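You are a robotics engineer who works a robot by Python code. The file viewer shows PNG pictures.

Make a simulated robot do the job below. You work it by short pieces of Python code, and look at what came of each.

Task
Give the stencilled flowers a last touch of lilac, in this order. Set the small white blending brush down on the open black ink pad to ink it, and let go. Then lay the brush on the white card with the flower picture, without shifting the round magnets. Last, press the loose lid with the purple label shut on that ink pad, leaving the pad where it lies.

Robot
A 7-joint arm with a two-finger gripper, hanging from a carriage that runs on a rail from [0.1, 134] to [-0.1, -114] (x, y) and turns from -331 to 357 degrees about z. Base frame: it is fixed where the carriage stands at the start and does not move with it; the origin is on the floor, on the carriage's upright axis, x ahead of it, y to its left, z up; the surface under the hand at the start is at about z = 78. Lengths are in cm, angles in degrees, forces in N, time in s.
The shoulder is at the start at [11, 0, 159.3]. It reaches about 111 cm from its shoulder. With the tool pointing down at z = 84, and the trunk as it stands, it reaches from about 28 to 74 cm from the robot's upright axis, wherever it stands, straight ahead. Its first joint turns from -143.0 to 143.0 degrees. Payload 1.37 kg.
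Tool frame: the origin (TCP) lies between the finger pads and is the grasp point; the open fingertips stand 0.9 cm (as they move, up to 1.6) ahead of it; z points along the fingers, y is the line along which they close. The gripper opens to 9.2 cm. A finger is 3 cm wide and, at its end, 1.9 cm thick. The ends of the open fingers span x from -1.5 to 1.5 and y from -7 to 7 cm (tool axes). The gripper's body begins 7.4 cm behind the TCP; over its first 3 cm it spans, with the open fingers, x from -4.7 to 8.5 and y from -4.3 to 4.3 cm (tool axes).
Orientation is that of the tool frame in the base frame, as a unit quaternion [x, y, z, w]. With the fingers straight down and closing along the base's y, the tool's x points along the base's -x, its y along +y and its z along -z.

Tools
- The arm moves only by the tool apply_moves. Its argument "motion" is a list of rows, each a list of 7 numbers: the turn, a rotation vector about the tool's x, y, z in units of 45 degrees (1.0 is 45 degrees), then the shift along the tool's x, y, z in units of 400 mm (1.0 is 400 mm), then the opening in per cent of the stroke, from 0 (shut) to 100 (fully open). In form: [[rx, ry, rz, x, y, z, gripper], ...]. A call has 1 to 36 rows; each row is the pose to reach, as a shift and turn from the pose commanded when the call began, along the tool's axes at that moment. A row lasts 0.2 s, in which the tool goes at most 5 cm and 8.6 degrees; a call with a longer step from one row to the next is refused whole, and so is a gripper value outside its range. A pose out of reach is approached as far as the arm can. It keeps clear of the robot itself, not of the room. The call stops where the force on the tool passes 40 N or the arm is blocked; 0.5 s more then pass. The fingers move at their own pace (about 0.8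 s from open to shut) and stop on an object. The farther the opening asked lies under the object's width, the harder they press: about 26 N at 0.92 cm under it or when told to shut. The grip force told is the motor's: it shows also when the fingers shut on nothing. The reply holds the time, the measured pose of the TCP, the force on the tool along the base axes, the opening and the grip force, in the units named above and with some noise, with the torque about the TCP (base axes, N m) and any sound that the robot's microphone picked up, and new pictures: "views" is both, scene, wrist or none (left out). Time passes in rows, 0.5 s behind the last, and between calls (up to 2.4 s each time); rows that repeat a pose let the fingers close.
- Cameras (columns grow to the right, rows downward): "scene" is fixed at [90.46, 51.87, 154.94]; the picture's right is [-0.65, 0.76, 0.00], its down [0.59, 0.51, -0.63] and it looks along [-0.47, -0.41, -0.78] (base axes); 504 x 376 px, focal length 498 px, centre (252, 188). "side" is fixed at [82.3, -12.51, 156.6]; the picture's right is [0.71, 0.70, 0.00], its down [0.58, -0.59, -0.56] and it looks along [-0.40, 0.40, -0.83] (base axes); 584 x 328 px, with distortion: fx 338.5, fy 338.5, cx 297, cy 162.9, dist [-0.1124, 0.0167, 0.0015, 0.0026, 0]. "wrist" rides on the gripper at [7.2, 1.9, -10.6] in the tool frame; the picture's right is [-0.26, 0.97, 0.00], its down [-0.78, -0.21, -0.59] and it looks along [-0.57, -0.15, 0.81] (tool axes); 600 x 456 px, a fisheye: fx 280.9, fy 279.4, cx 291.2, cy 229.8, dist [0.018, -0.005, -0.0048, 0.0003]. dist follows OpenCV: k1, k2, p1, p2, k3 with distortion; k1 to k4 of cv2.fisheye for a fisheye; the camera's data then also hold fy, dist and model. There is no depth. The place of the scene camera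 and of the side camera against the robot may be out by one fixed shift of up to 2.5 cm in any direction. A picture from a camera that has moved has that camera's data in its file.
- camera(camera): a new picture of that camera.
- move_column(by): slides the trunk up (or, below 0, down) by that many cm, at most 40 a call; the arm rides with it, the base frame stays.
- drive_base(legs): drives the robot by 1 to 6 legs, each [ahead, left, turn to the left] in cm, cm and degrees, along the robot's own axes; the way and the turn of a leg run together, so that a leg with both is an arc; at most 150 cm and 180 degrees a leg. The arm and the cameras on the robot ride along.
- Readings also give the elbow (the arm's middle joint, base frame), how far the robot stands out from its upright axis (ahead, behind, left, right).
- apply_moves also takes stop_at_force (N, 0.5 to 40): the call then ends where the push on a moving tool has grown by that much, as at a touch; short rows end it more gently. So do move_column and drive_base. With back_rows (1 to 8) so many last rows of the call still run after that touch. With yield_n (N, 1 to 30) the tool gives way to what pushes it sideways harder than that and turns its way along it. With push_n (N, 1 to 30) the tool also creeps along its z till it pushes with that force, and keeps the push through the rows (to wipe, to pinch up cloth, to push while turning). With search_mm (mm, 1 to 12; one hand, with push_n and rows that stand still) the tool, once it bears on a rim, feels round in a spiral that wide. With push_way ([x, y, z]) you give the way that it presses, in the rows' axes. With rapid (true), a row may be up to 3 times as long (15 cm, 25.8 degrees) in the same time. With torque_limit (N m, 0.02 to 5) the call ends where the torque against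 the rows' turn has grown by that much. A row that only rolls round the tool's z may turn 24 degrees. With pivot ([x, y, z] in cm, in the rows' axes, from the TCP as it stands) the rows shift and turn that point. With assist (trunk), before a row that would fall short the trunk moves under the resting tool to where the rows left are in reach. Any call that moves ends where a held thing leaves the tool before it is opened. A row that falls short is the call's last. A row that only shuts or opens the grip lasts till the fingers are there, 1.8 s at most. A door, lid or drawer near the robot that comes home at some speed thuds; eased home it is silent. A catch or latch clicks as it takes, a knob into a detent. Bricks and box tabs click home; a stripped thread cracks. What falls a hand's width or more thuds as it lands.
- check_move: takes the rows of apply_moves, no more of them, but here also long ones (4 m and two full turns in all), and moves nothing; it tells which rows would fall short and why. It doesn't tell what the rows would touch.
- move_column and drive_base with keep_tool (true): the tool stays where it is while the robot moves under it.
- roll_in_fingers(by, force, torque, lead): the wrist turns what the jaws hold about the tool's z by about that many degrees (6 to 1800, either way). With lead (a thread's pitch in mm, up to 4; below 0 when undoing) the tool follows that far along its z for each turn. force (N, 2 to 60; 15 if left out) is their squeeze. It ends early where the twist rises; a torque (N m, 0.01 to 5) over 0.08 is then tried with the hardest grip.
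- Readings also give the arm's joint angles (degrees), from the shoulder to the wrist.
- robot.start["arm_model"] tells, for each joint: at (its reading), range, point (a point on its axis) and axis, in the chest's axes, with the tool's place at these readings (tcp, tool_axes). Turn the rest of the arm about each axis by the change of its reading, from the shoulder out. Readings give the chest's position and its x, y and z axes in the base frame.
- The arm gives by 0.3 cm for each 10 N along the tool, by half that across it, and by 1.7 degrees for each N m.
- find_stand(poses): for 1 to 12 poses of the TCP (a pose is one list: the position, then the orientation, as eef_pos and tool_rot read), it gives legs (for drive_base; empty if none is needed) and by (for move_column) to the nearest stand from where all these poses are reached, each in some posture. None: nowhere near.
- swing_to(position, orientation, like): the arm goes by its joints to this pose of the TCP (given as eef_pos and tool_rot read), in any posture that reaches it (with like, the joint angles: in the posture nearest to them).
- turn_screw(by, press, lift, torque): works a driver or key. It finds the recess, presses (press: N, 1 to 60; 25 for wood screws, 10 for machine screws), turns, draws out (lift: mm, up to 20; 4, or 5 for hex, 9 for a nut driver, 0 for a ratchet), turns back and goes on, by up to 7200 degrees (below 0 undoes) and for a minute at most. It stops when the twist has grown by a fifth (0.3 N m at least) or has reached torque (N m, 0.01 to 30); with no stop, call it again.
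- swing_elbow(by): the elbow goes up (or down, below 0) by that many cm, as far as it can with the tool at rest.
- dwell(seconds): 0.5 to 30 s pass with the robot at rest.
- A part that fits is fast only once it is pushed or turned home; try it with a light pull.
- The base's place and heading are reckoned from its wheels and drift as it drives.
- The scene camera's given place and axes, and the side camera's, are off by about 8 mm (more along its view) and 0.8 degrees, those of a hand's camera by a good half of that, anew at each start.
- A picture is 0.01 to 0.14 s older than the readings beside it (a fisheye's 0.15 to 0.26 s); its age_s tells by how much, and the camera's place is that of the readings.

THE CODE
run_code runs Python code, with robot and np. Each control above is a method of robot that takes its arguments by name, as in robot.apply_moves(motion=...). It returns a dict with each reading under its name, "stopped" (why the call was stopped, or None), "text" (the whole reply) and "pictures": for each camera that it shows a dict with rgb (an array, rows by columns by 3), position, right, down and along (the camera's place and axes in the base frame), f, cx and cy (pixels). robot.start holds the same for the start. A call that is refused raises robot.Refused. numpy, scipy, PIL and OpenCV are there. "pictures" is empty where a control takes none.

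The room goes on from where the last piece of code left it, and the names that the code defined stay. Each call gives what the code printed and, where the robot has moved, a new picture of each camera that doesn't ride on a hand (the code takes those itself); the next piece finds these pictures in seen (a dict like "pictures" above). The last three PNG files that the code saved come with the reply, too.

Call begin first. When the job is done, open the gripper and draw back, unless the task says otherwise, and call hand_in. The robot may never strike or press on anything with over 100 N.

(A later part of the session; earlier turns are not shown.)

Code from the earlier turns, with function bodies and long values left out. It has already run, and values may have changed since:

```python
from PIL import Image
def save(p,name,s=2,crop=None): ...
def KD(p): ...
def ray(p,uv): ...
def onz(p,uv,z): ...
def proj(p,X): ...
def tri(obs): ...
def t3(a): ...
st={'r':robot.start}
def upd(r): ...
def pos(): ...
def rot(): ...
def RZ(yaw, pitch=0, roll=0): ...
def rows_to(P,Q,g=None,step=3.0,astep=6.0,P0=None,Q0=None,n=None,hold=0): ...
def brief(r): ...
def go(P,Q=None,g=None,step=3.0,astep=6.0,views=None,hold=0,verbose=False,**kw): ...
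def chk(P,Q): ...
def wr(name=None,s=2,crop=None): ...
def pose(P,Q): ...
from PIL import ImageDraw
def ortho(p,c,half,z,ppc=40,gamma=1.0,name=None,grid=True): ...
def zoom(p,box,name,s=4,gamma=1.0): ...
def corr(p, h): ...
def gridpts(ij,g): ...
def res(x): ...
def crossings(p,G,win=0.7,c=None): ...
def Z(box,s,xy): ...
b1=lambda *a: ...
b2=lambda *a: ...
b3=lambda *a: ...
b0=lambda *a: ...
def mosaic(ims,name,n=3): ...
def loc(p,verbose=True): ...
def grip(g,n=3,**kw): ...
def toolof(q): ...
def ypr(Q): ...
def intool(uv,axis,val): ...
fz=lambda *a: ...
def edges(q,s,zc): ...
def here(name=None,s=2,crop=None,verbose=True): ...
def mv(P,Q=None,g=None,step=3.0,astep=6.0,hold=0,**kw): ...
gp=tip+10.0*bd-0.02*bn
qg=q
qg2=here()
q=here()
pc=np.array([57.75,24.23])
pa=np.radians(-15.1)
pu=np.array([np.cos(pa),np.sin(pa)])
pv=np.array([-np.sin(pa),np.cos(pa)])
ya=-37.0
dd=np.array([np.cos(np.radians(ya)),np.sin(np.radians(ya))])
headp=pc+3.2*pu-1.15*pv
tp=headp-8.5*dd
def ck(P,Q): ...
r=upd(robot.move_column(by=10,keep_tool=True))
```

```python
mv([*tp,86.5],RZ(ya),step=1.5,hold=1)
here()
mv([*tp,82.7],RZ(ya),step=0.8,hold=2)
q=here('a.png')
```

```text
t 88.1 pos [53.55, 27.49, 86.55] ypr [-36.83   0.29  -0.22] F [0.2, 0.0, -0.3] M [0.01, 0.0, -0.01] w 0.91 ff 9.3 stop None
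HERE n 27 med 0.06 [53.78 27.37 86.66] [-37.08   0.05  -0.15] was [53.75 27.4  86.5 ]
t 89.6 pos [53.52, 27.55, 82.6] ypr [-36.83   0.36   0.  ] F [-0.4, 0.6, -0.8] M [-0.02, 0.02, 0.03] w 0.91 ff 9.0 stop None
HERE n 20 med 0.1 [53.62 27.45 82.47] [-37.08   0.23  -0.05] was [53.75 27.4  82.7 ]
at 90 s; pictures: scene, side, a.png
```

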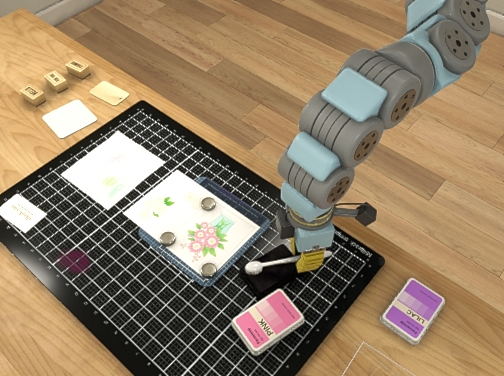

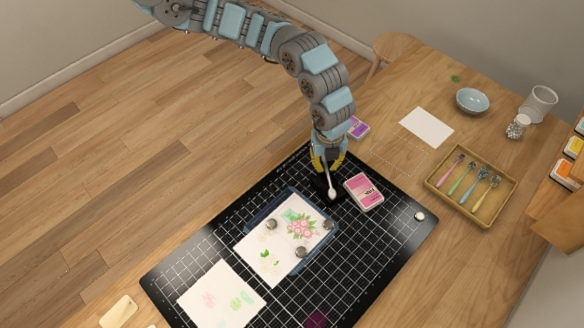

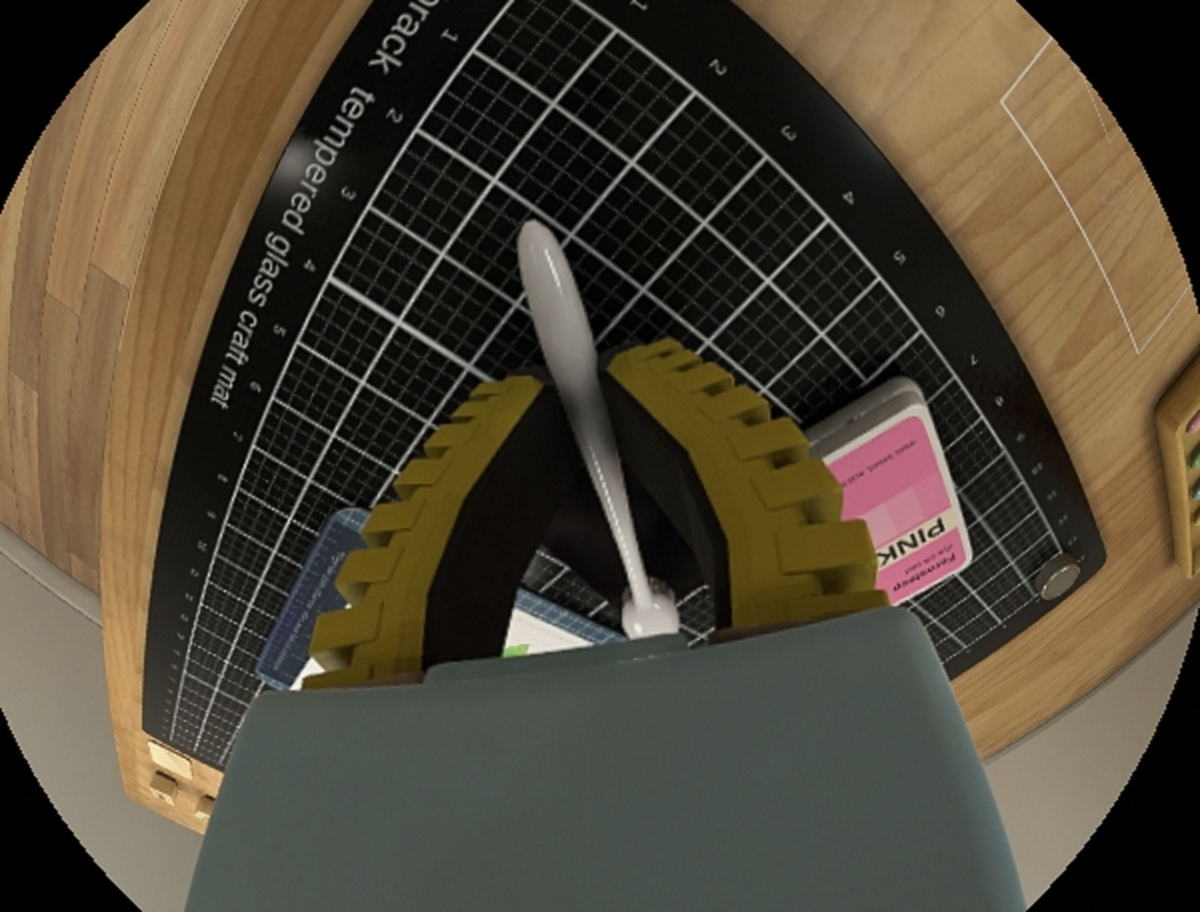

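```python
mv([*tp,81.65],RZ(ya),step=0.1,stop_at_force=2.5)
qa=here()
def crops(qs,box=(220,90,380,340),s=3.5,name='a.png',gamma=0.6,n=None):
    mosaic([Image.fromarray((255*(np.array(k['rgb'])/255.)**gamma).astype(np.uint8)).crop(box).resize((int((box[2]-box[0])*s),int((box[3]-box[1])*s)),Image.BICUBIC) for k in qs],name,n or len(qs))
crops([q,qa])
r=upd(robot.dwell(seconds=1));brief(r)
```

```text
t 91.7 pos [53.61, 27.47, 81.83] ypr [-36.83   0.     0.  ] F [-0.6, -0.1, 0.2] M [0.0, 0.01, 0.03] w 0.91 ff 9.5 stop None
HERE n 19 med 0.09 [53.71 27.41 81.79] [-36.99  -0.27  -0.04] was [53.75 27.4  81.65]
t 92.7 pos [53.62, 27.46, 81.83] ypr [-36.83   0.     0.  ] F [0.1, -0.2, 0.9] M [-0.04, -0.01, 0.0] w 0.91 ff 8.6 stop None
at 93 s; pictures: scene, side, a.png
```

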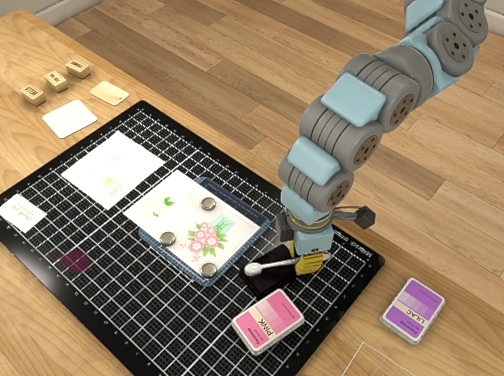

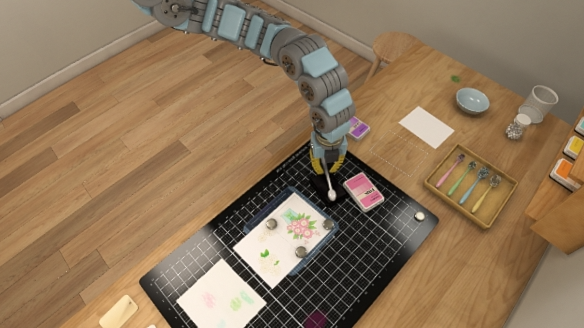

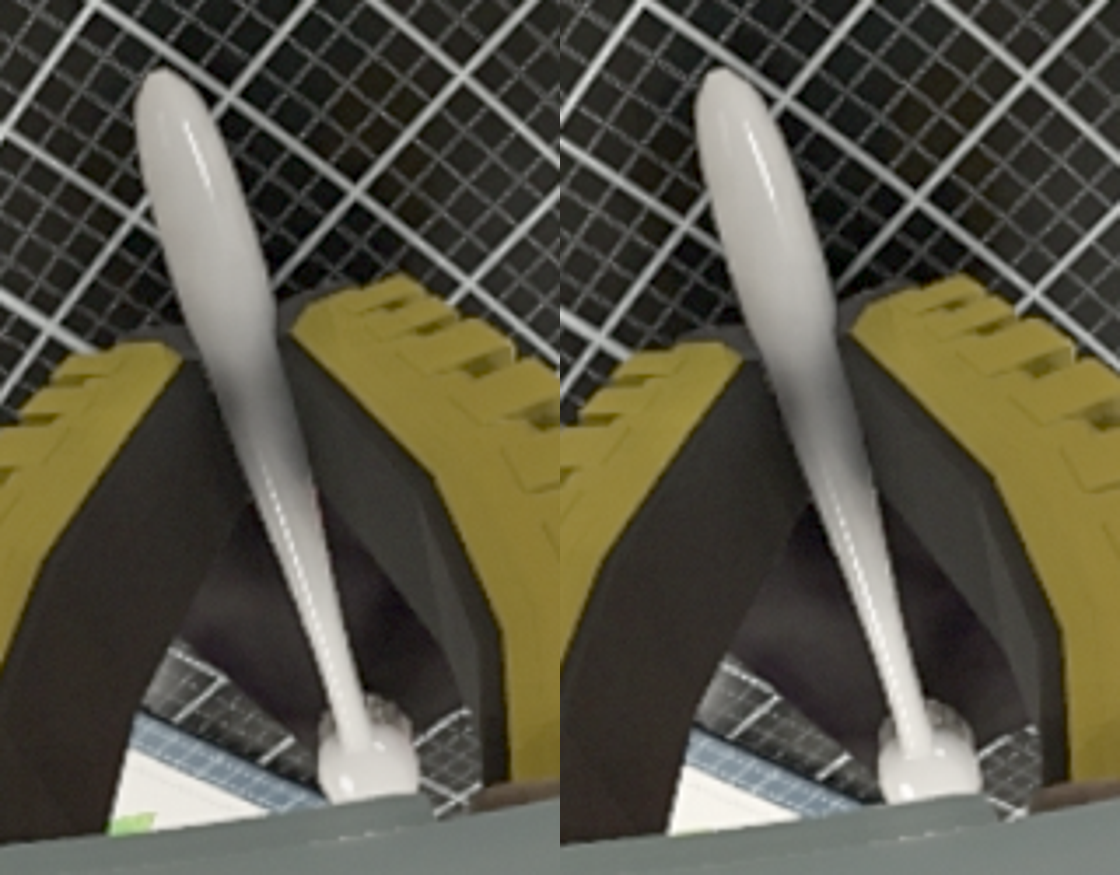

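```python
mv([*tp,81.55],RZ(ya),step=0.08,stop_at_force=2.5)
qb=here()
r=upd(robot.apply_moves(motion=[[0,0,0,0,0,0,g] for g in (8.,12.,16.,20.,24.,28.,28.)]));brief(r);st['g']=28
qc=here()
crops([qa,qb,qc])
```

```text
t 94.1 pos [53.65, 27.59, 81.63] ypr [-36.83   0.     0.  ] F [1.0, 0.1, -0.3] M [-0.06, -0.01, 0.0] w 0.91 ff 8.7 stop stopped in row 4: the force on the tool changed by as much as was asked; the commanded pose now lies on the row's line, as far along as the tool got
HERE n 19 med 0.08 [53.75 27.47 81.55] [-37.    -0.26  -0.03] was [53.65 27.59 81.63]
t 96.6 pos [53.66, 27.56, 81.72] ypr [-36.72   0.4    0.11] F [0.0, -0.3, 2.6] M [-0.05, -0.03, -0.02] w 2.75 ff 2.5 stop None
HERE n 17 med 0.08 [53.82 27.47 81.62] [-37.     0.11   0.05] was [53.75 27.47 81.55]
at 97 s; pictures: scene, side, a.png
```

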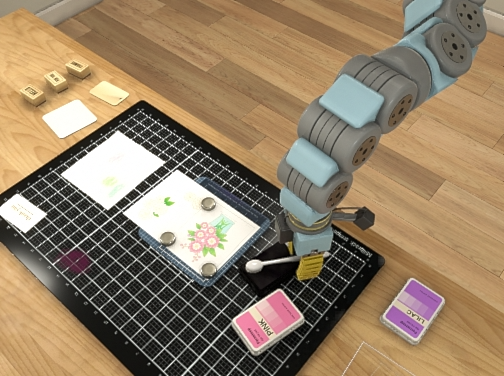

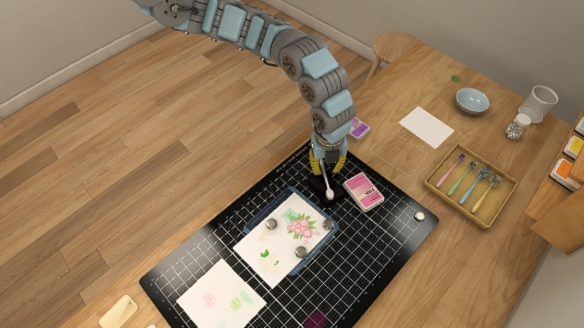

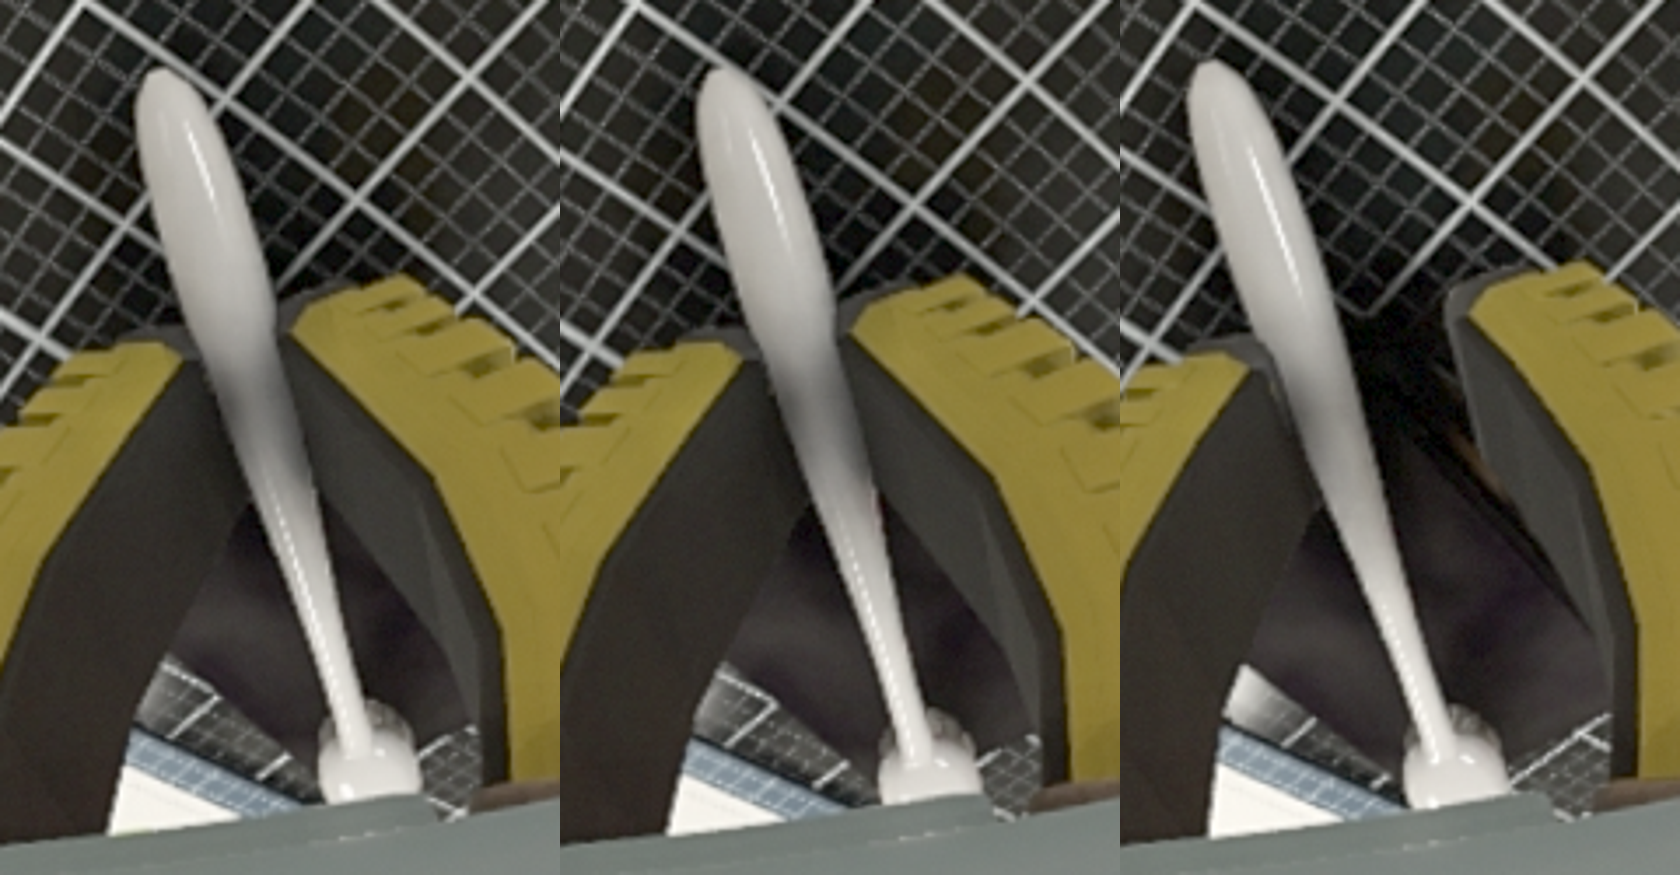

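```python
P=st['P'].copy();Q=st['Q']
mv(P+[0,0,0.35],Q,step=0.15)
mv(P+[0,0,0.9]+Q.apply([0,-0.3,0]),Q,step=0.2)
mv(P+[0,0,4]+Q.apply([0,-0.3,0]),Q,step=0.8)
mv([58,24.5,88],RZ(-37),g=100,hold=3)
q1=here('a.png')
ortho(q1,(57,24.3),(8.5,7.5),79.6,ppc=50,gamma=0.45,name='b.png')
```

```text
t 97.7 pos [53.7, 27.54, 81.98] ypr [-36.72   0.43   0.22] F [-0.1, 0.2, -0.9] M [-0.02, 0.0, -0.01] w 2.75 ff 2.7 stop None
t 98.9 pos [53.53, 27.18, 82.48] ypr [-36.72   0.43   0.22] F [-0.3, 1.2, -0.4] M [0.02, 0.01, 0.02] w 2.75 ff 2.4 stop None
t 100.0 pos [53.59, 27.26, 85.69] ypr [-36.83   0.22   0.29] F [-0.9, -0.3, 0.3] M [0.0, -0.02, 0.01] w 2.75 ff 3.0 stop None
t 101.0 pos [57.83, 24.45, 88.03] ypr [-36.73  -0.04   0.25] F [0.6, 0.8, 0.6] M [-0.01, -0.02, 0.01] w 9.18 ff 0.0 stop None
HERE n 53 med 0.1 [57.96 24.43 88.03] [-36.92  -0.07   0.25] was [58.  24.5 88. ]
at 101 s; pictures: scene, side, a.png, b.png
```

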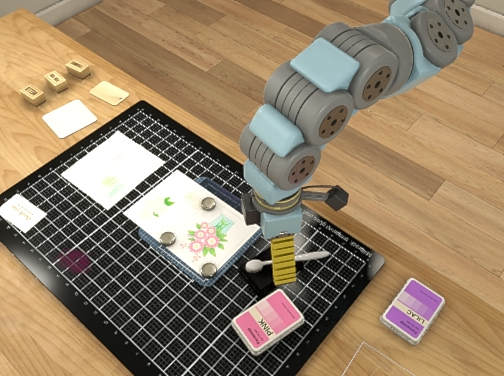

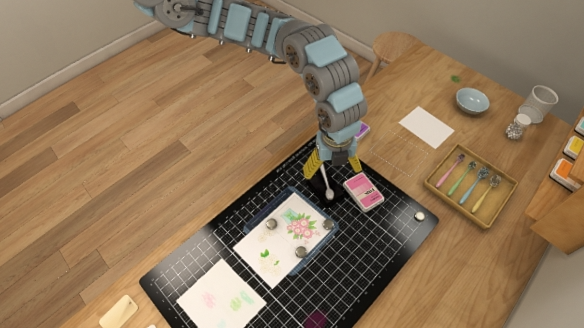

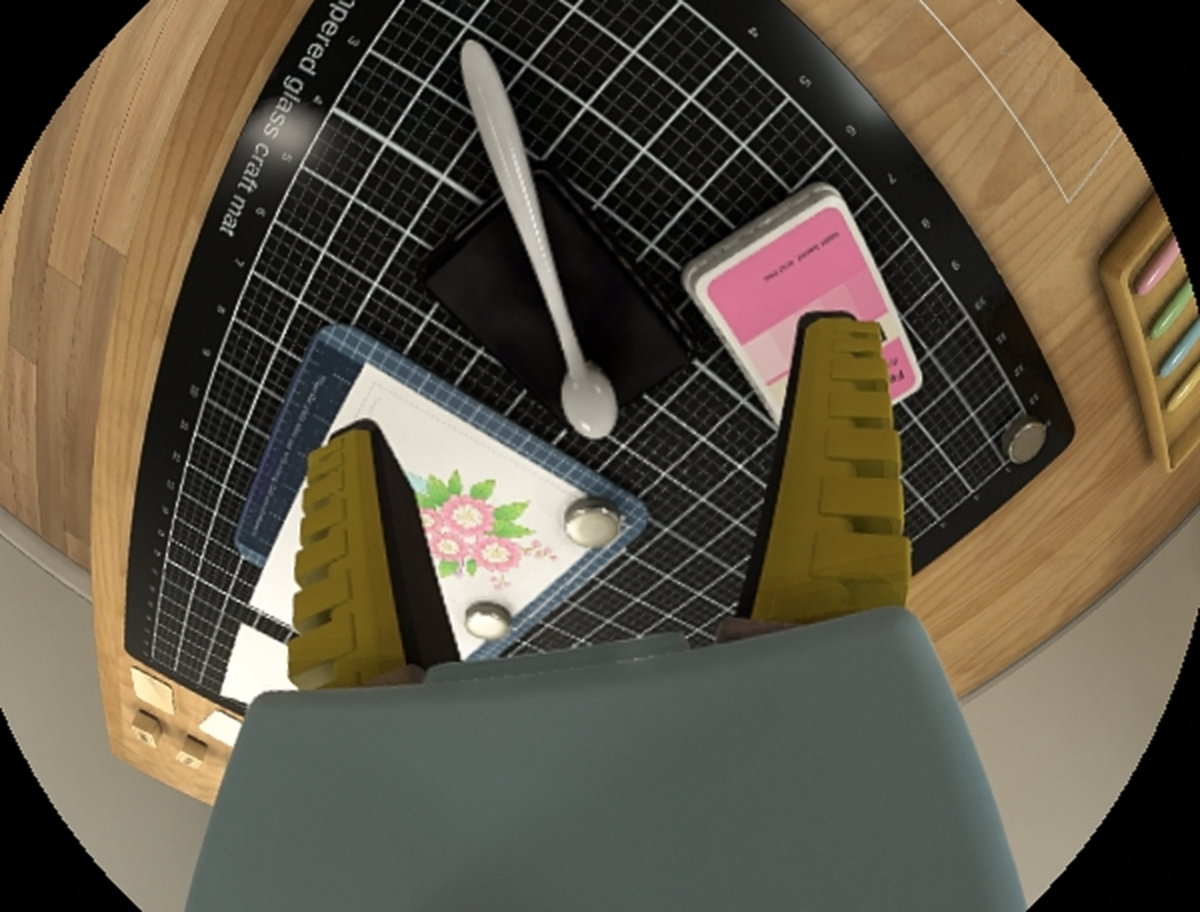

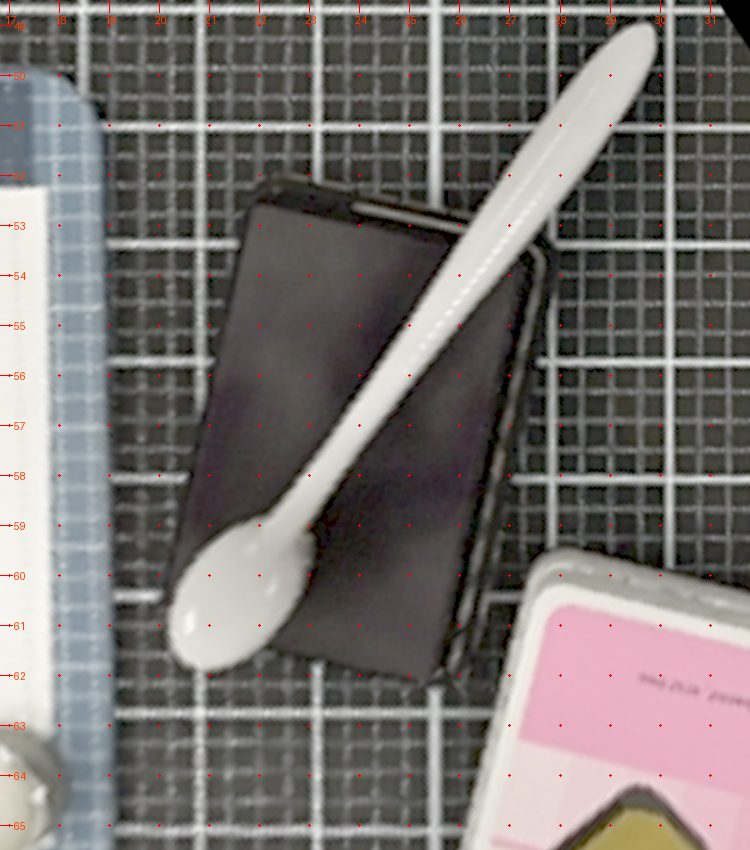

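```python
r=upd(robot.dwell(seconds=3))
mv([53.5,24,87],RZ(50),astep=8,hold=2); q2=here('a.png')
mv([57,27,87],RZ(-80),astep=8,hold=2); q3=here('b.png')
```

```text
t 106.9 pos [53.45, 24.03, 87.03] ypr [50.05 -0.04  0.36] F [0.5, 0.3, 0.3] M [0.05, 0.01, -0.03] w 9.18 ff 0.1 stop None
HERE n 24 med 0.08 [53.47 24.05 86.96] [50.1  -0.16  0.33] was [53.5 24.  87. ]
t 110.8 pos [56.92, 26.94, 87.04] ypr [-79.77  -0.47  -0.2 ] F [1.1, -0.1, -0.1] M [-0.02, -0.03, 0.04] w 9.18 ff 0.0 stop None
HERE n 39 med 0.1 [57.16 26.96 87.  ] [-80.    -0.69  -0.11] was [57. 27. 87.]
at 111 s; pictures: scene, side, a.png, b.png
```

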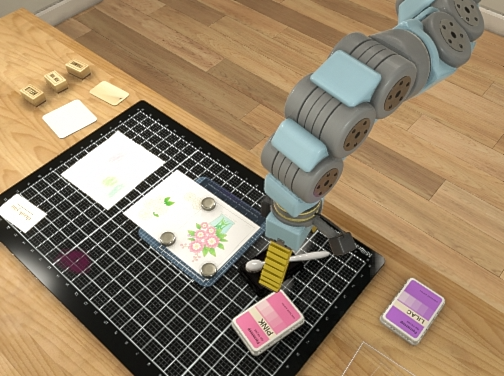

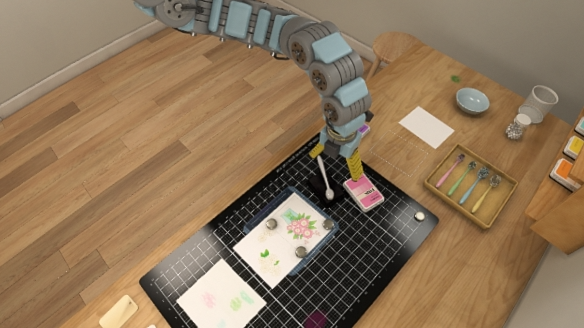

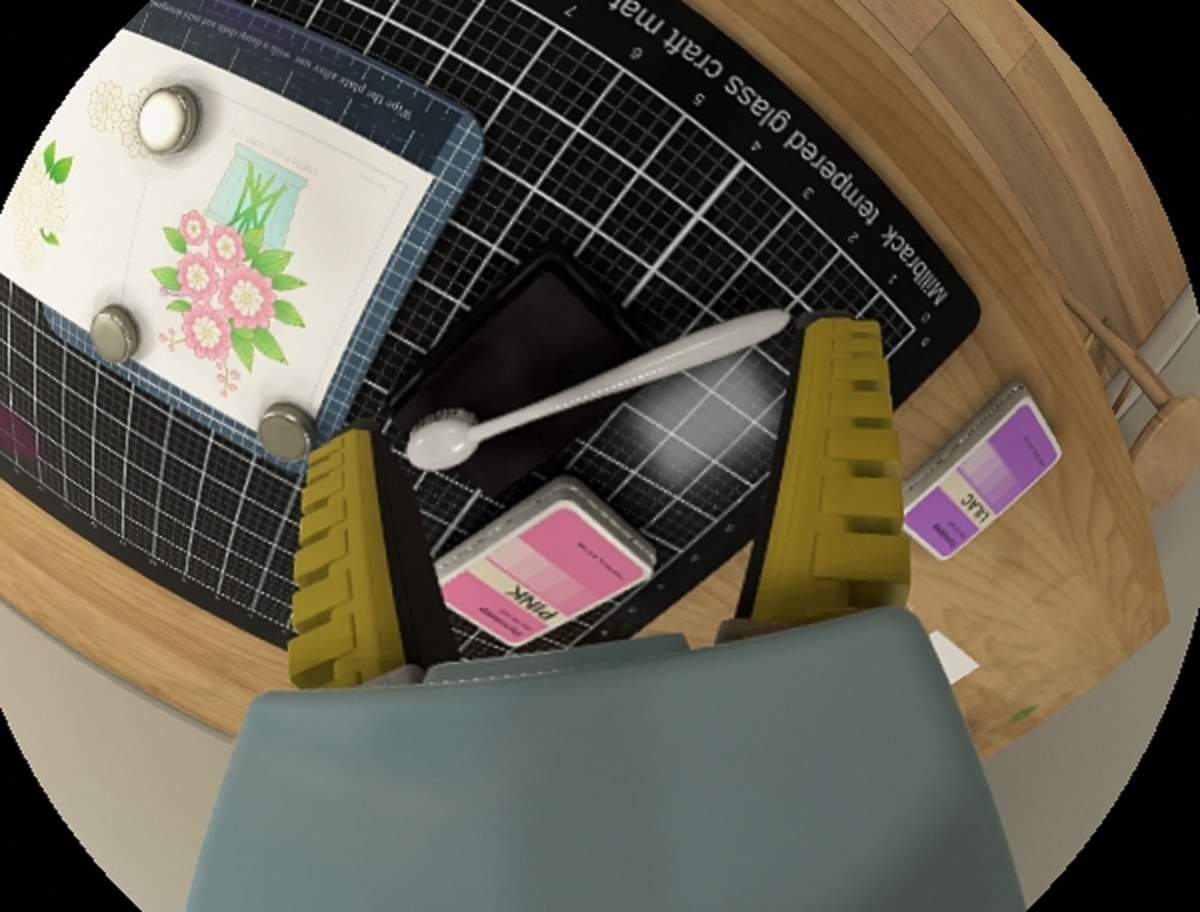

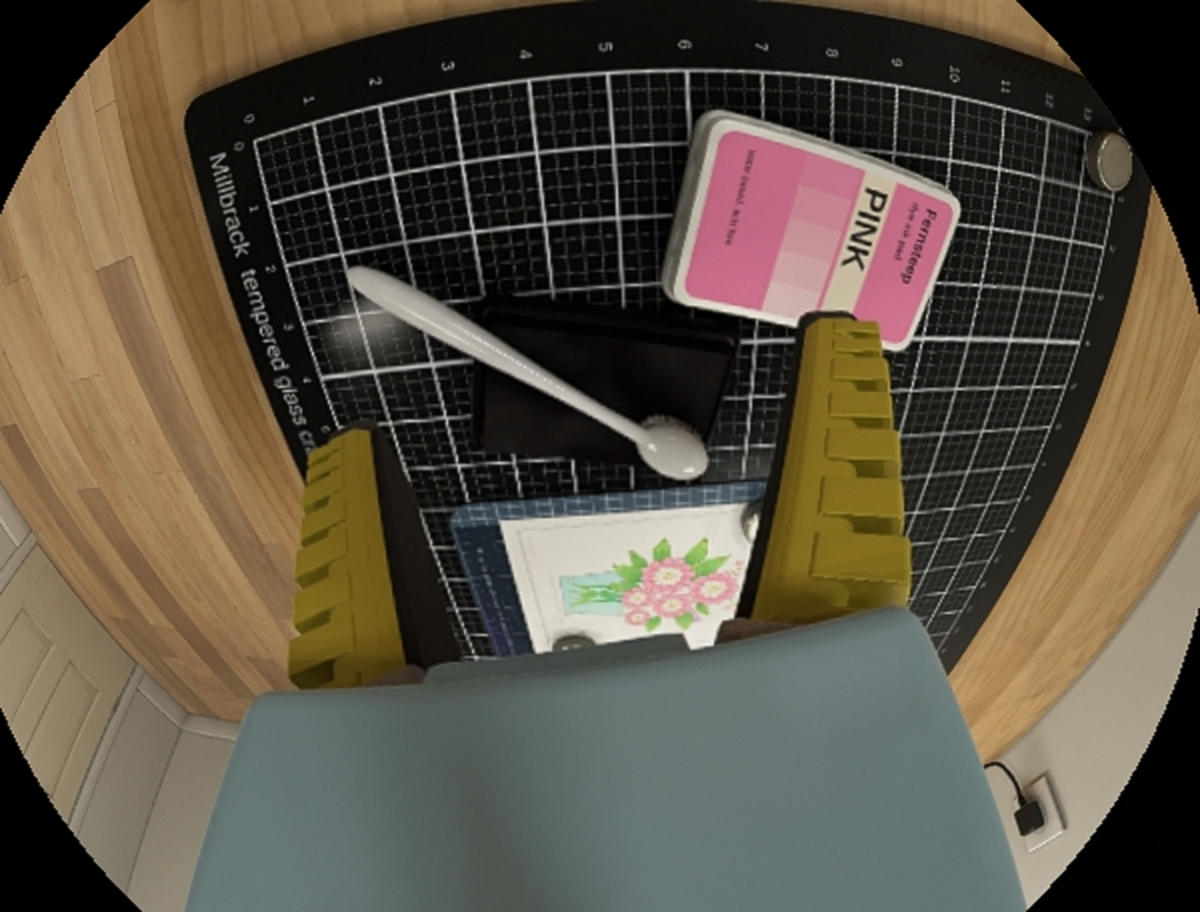

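```python
h2=lambda *a:Z((0,0),2,a)
T=tri([(q1,h2(469,41)),(q2,h2(790,317)),(q3,h2(348,271))]);print('tail',T)
Hd=tri([(q1,h2(590,405)),(q2,h2(442,444)),(q3,h2(673,453))]);print('head',Hd)
Tp=tri([(q1,h2(598,437)),(q2,h2(408,454)),(q3,h2(705,468))]);print('tip',Tp)
mv([60,12,89],RZ(-30),astep=8,hold=2); k1=here()
mv([59,8,89],RZ(60),astep=8,hold=2); k2=here('c.png')
ortho(k1,(59,7),(10,13),78.4,ppc=36,name='a.png');ortho(k2,(59,7),(10,13),78.4,ppc=36,name='b.png')
```

```text
tail (array([48.97, 29.79, 79.28]), [array([-0.2, -0.4]), array([-0.6,  0.1]), array([-0.2, -0. ])])
head (array([59.93, 22.07, 80.88]), [array([-0.4, -0.4]), array([-0.4,  0.4]), array([ 0.1, -0.2])])
tip (array([61.14, 21.17, 80.81]), [array([ 0.6, -0.4]), array([-0.6,  0.1]), array([-0.5,  0.2])])
t 112.7 pos [59.85, 12.12, 88.92] ypr [-29.91   0.09   0.33] F [-0.2, -0.2, 1.2] M [-0.01, -0.03, 0.04] w 9.18 ff 0.0 stop None
HERE n 57 med 0.11 [59.88 12.02 88.92] [-30.46  -0.09   0.33] was [60. 12. 89.]
t 115.8 pos [58.94, 7.93, 88.89] ypr [60.67 -0.02  0.26] F [0.1, 0.5, -0.2] M [0.0, 0.03, -0.01] w 9.18 ff 0.1 stop None
HERE n 64 med 0.11 [59.07  7.92 88.91] [60.52 -0.02  0.23] was [59.  8. 89.]
at 116 s; pictures: scene, side, c.png, a.png, b.png
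```

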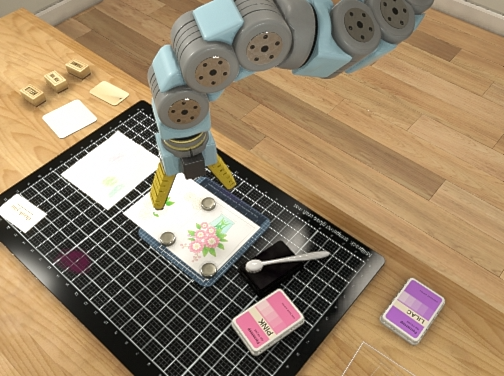

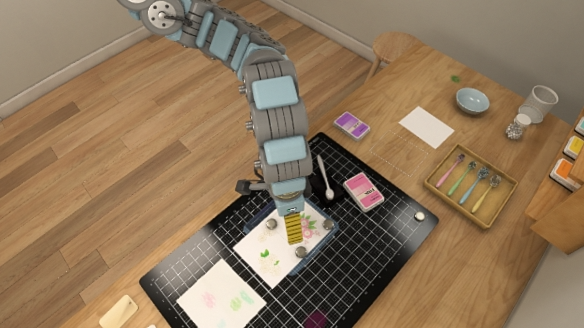

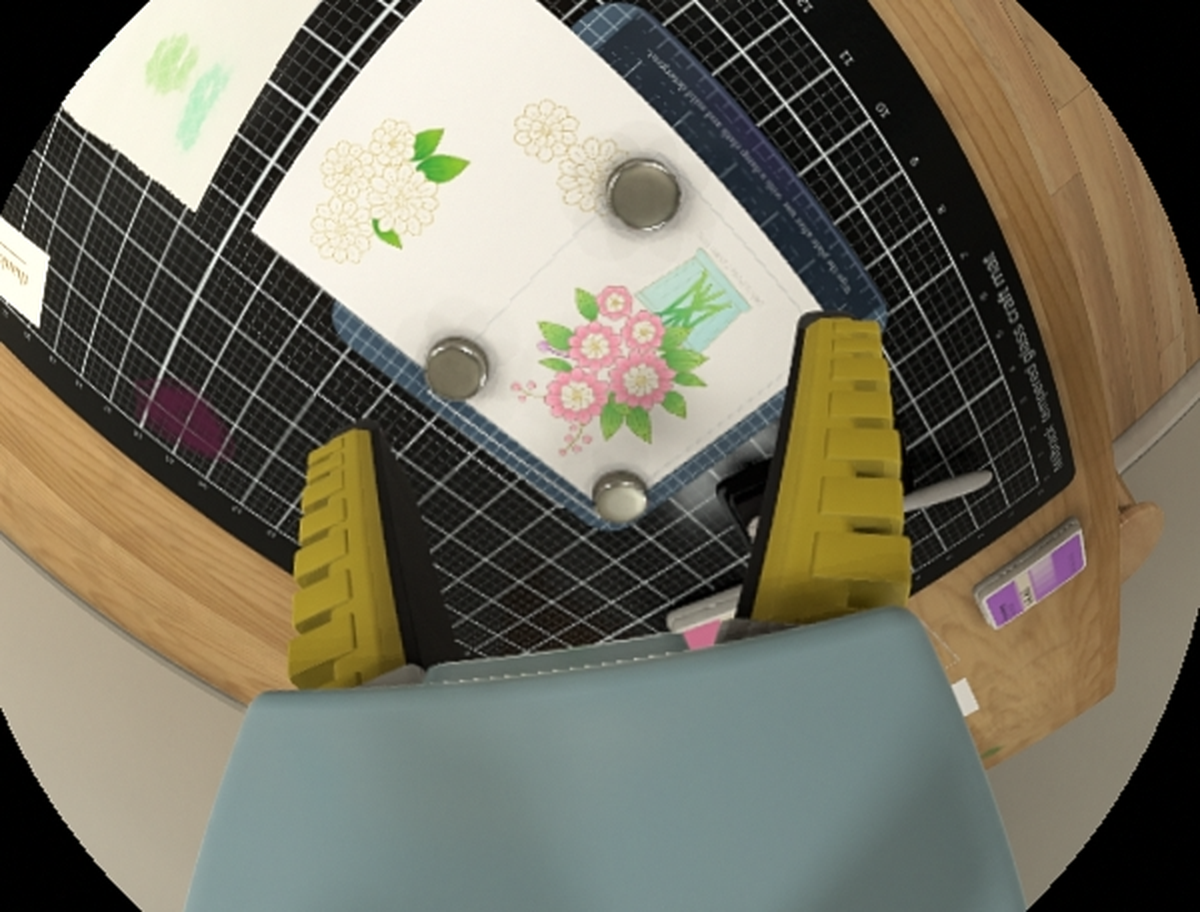

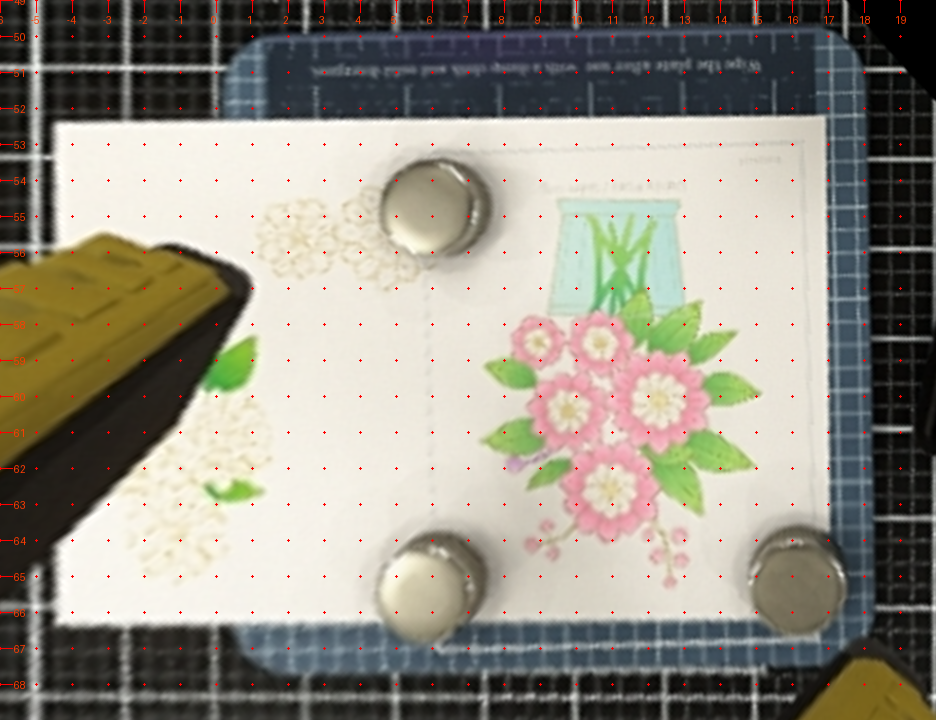

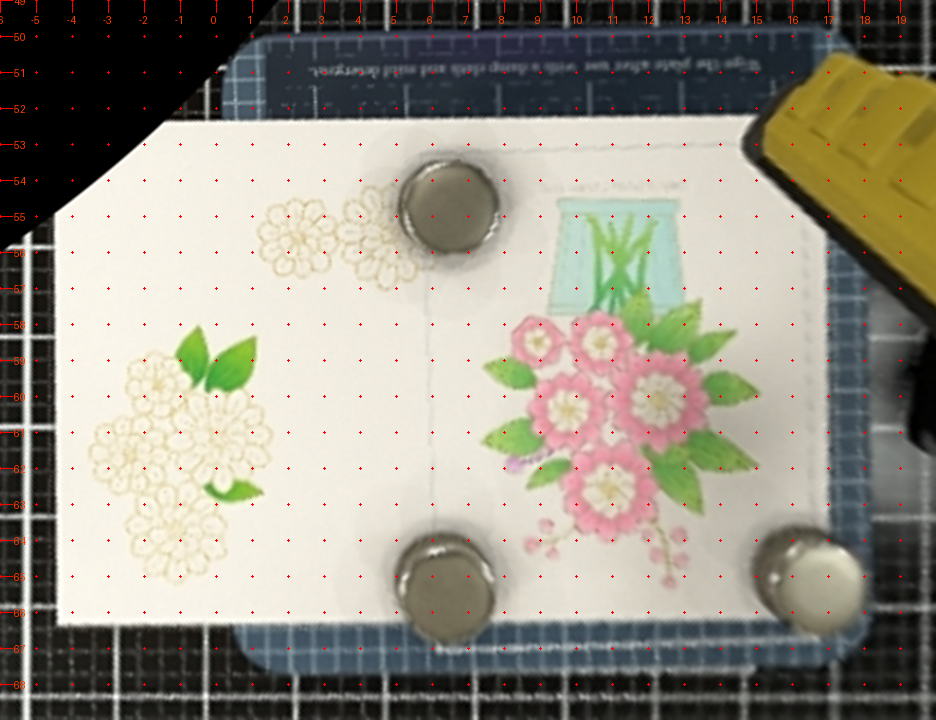

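```python
tip2=Tp[0][:2];tail2=T[0][:2];bd2=(tail2-tip2)/np.linalg.norm(tail2-tip2);yb=np.degrees(np.arctan2(-bd2[1],-bd2[0]))
gp2=tip2+12.0*bd2;print(gp2,yb)
mv([*gp2,88],RZ(yb),astep=8,g=33,hold=1)
here()
mv([*gp2,83],RZ(yb),step=1.2,hold=2)
here()
mv([*gp2,81.05],RZ(yb),step=0.2,g=28,stop_at_force=2.5)
q=here('a.png')
```

```text
[51.35 28.1 ] -35.32516636770018
t 118.7 pos [51.24, 28.17, 88.1] ypr [-35.17  -0.18  -0.18] F [0.3, 0.5, 0.4] M [-0.02, 0.0, -0.03] w 3.14 ff 2.4 stop None
HERE n 24 med 0.08 [51.3  28.19 88.06] [-35.48  -0.31  -0.11] was [51.35 28.1  88.  ]
t 120.5 pos [51.23, 28.09, 82.96] ypr [-35.17   0.4    0.11] F [1.0, -0.2, 0.0] M [0.01, -0.01, 0.01] w 3.14 ff 3.0 stop None
HERE n 15 med 0.12 [51.35 28.08 82.91] [-35.33   0.35   0.11] was [51.35 28.1  83.  ]
t 122.9 pos [51.27, 28.23, 81.18] ypr [-35.02  -0.07  -0.22] F [-0.3, 0.2, 0.1] M [0.03, -0.01, -0.01] w 2.69 ff 2.8 stop None
HERE n 10 med 0.07 [51.34 28.11 81.16] [-35.37  -0.17  -0.04] was [51.35 28.1  81.05]
at 123 s; pictures: scene, side, a.png
```

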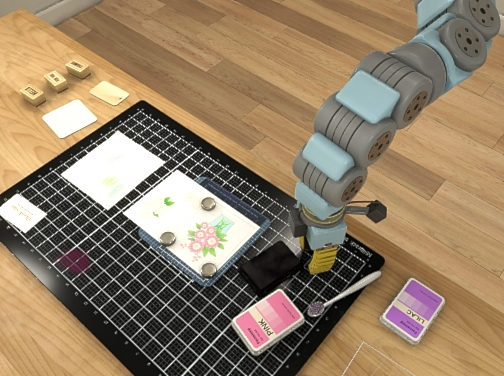

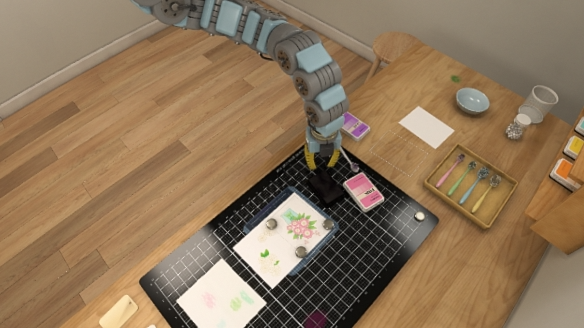

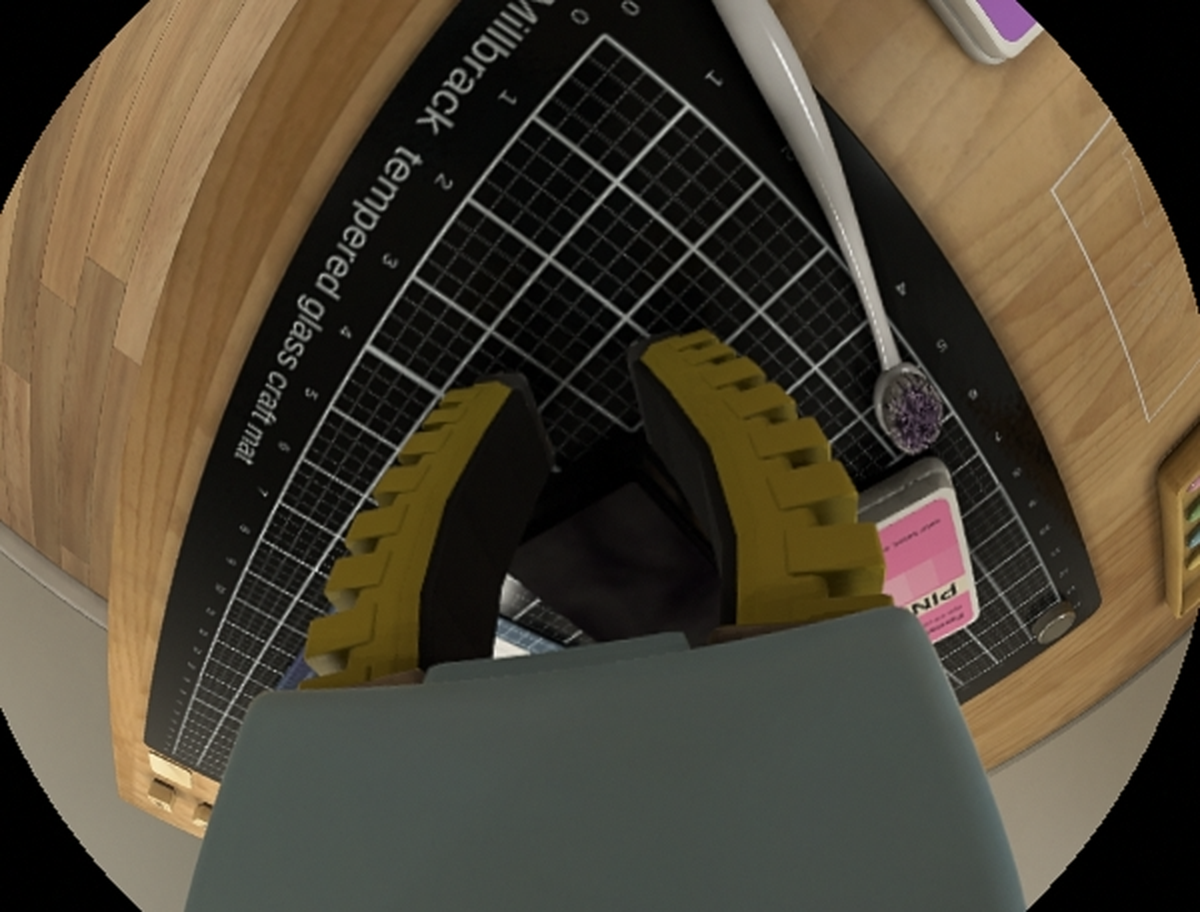

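```python
print(st['r']['text'])
im=Image.fromarray((255*(np.array(q['rgb'])/255.)**0.6).astype(np.uint8)).resize((1200,912),Image.BICUBIC);d=ImageDraw.Draw(im)
line=[T[0]+(Hd[0]-T[0])*t for t in np.linspace(0,1,12)]
d.line([tuple(x*2+.5) for x in proj(q,line)],fill=(255,0,0),width=2)
felt=np.array([(52.55,21.9,79.6),(53.75,27.4,79.6),(62.2,25.5,79.6),(61.0,20.0,79.6),(52.55,21.9,79.6)])
pts_=np.concatenate([np.linspace(felt[i],felt[i+1],10) for i in range(4)])
d.line([tuple(x*2+.5) for x in proj(q,pts_)],fill=(0,255,0),width=1)
im.save('a.png')
mv([*gp2,88],RZ(yb),step=1.0)
mv([54,33,89],RZ(-20),g=100,hold=3); f1=here('b.png')
ortho(f1,(54,31),(13,13),78.6,ppc=36,gamma=0.6,name='c.png')
```

```text
clock: 122.9
eef_pos: [51.27, 28.23, 81.18]
tool_rot: [0.301, 0.954, -0.002, 0.0]
contact_force: [-0.3, 0.2, 0.1]
moment: [0.03, -0.01, -0.01]
width: 2.69
finger_force: 2.8
joint angles: [4.3, 1.5, -29.3, 23.5, -59.0, -32.1, 27.6]
elbow: [28.61, 31.41, 109.81]
joints allow a turn about the tool's z of: [140.0, -250.0]
trunk travel left (down, up): [-37.1, 21.0]
robot x, y, heading: [-0.08, 11.93, -0.1]
stands out: [57.1, 14.0, 26.5, 10.0]
chest position: [-0.02, 11.97, 145.47]
chest axes: [[1.0, 0.0, 0.0], [0.0, 1.0, 0.0], [0.0, 0.0, 1.0]]
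t 124.7 pos [51.28, 28.07, 87.94] ypr [-35.02  -0.14  -0.07] F [-0.5, -0.3, 0.0] M [0.0, 0.03, -0.03] w 2.69 ff 2.7 stop None
t 126.0 pos [53.81, 32.97, 89.1] ypr [-19.92   0.09  -0.13] F [0.6, -0.4, 0.4] M [-0.02, 0.0, 0.01] w 9.15 ff 0.1 stop None
HERE n 35 med 0.08 [53.91 32.96 89.  ] [-20.03   0.    -0.04] was [54. 33. 89.]
at 126 s; pictures: scene, side, a.png, b.png, c.png
```

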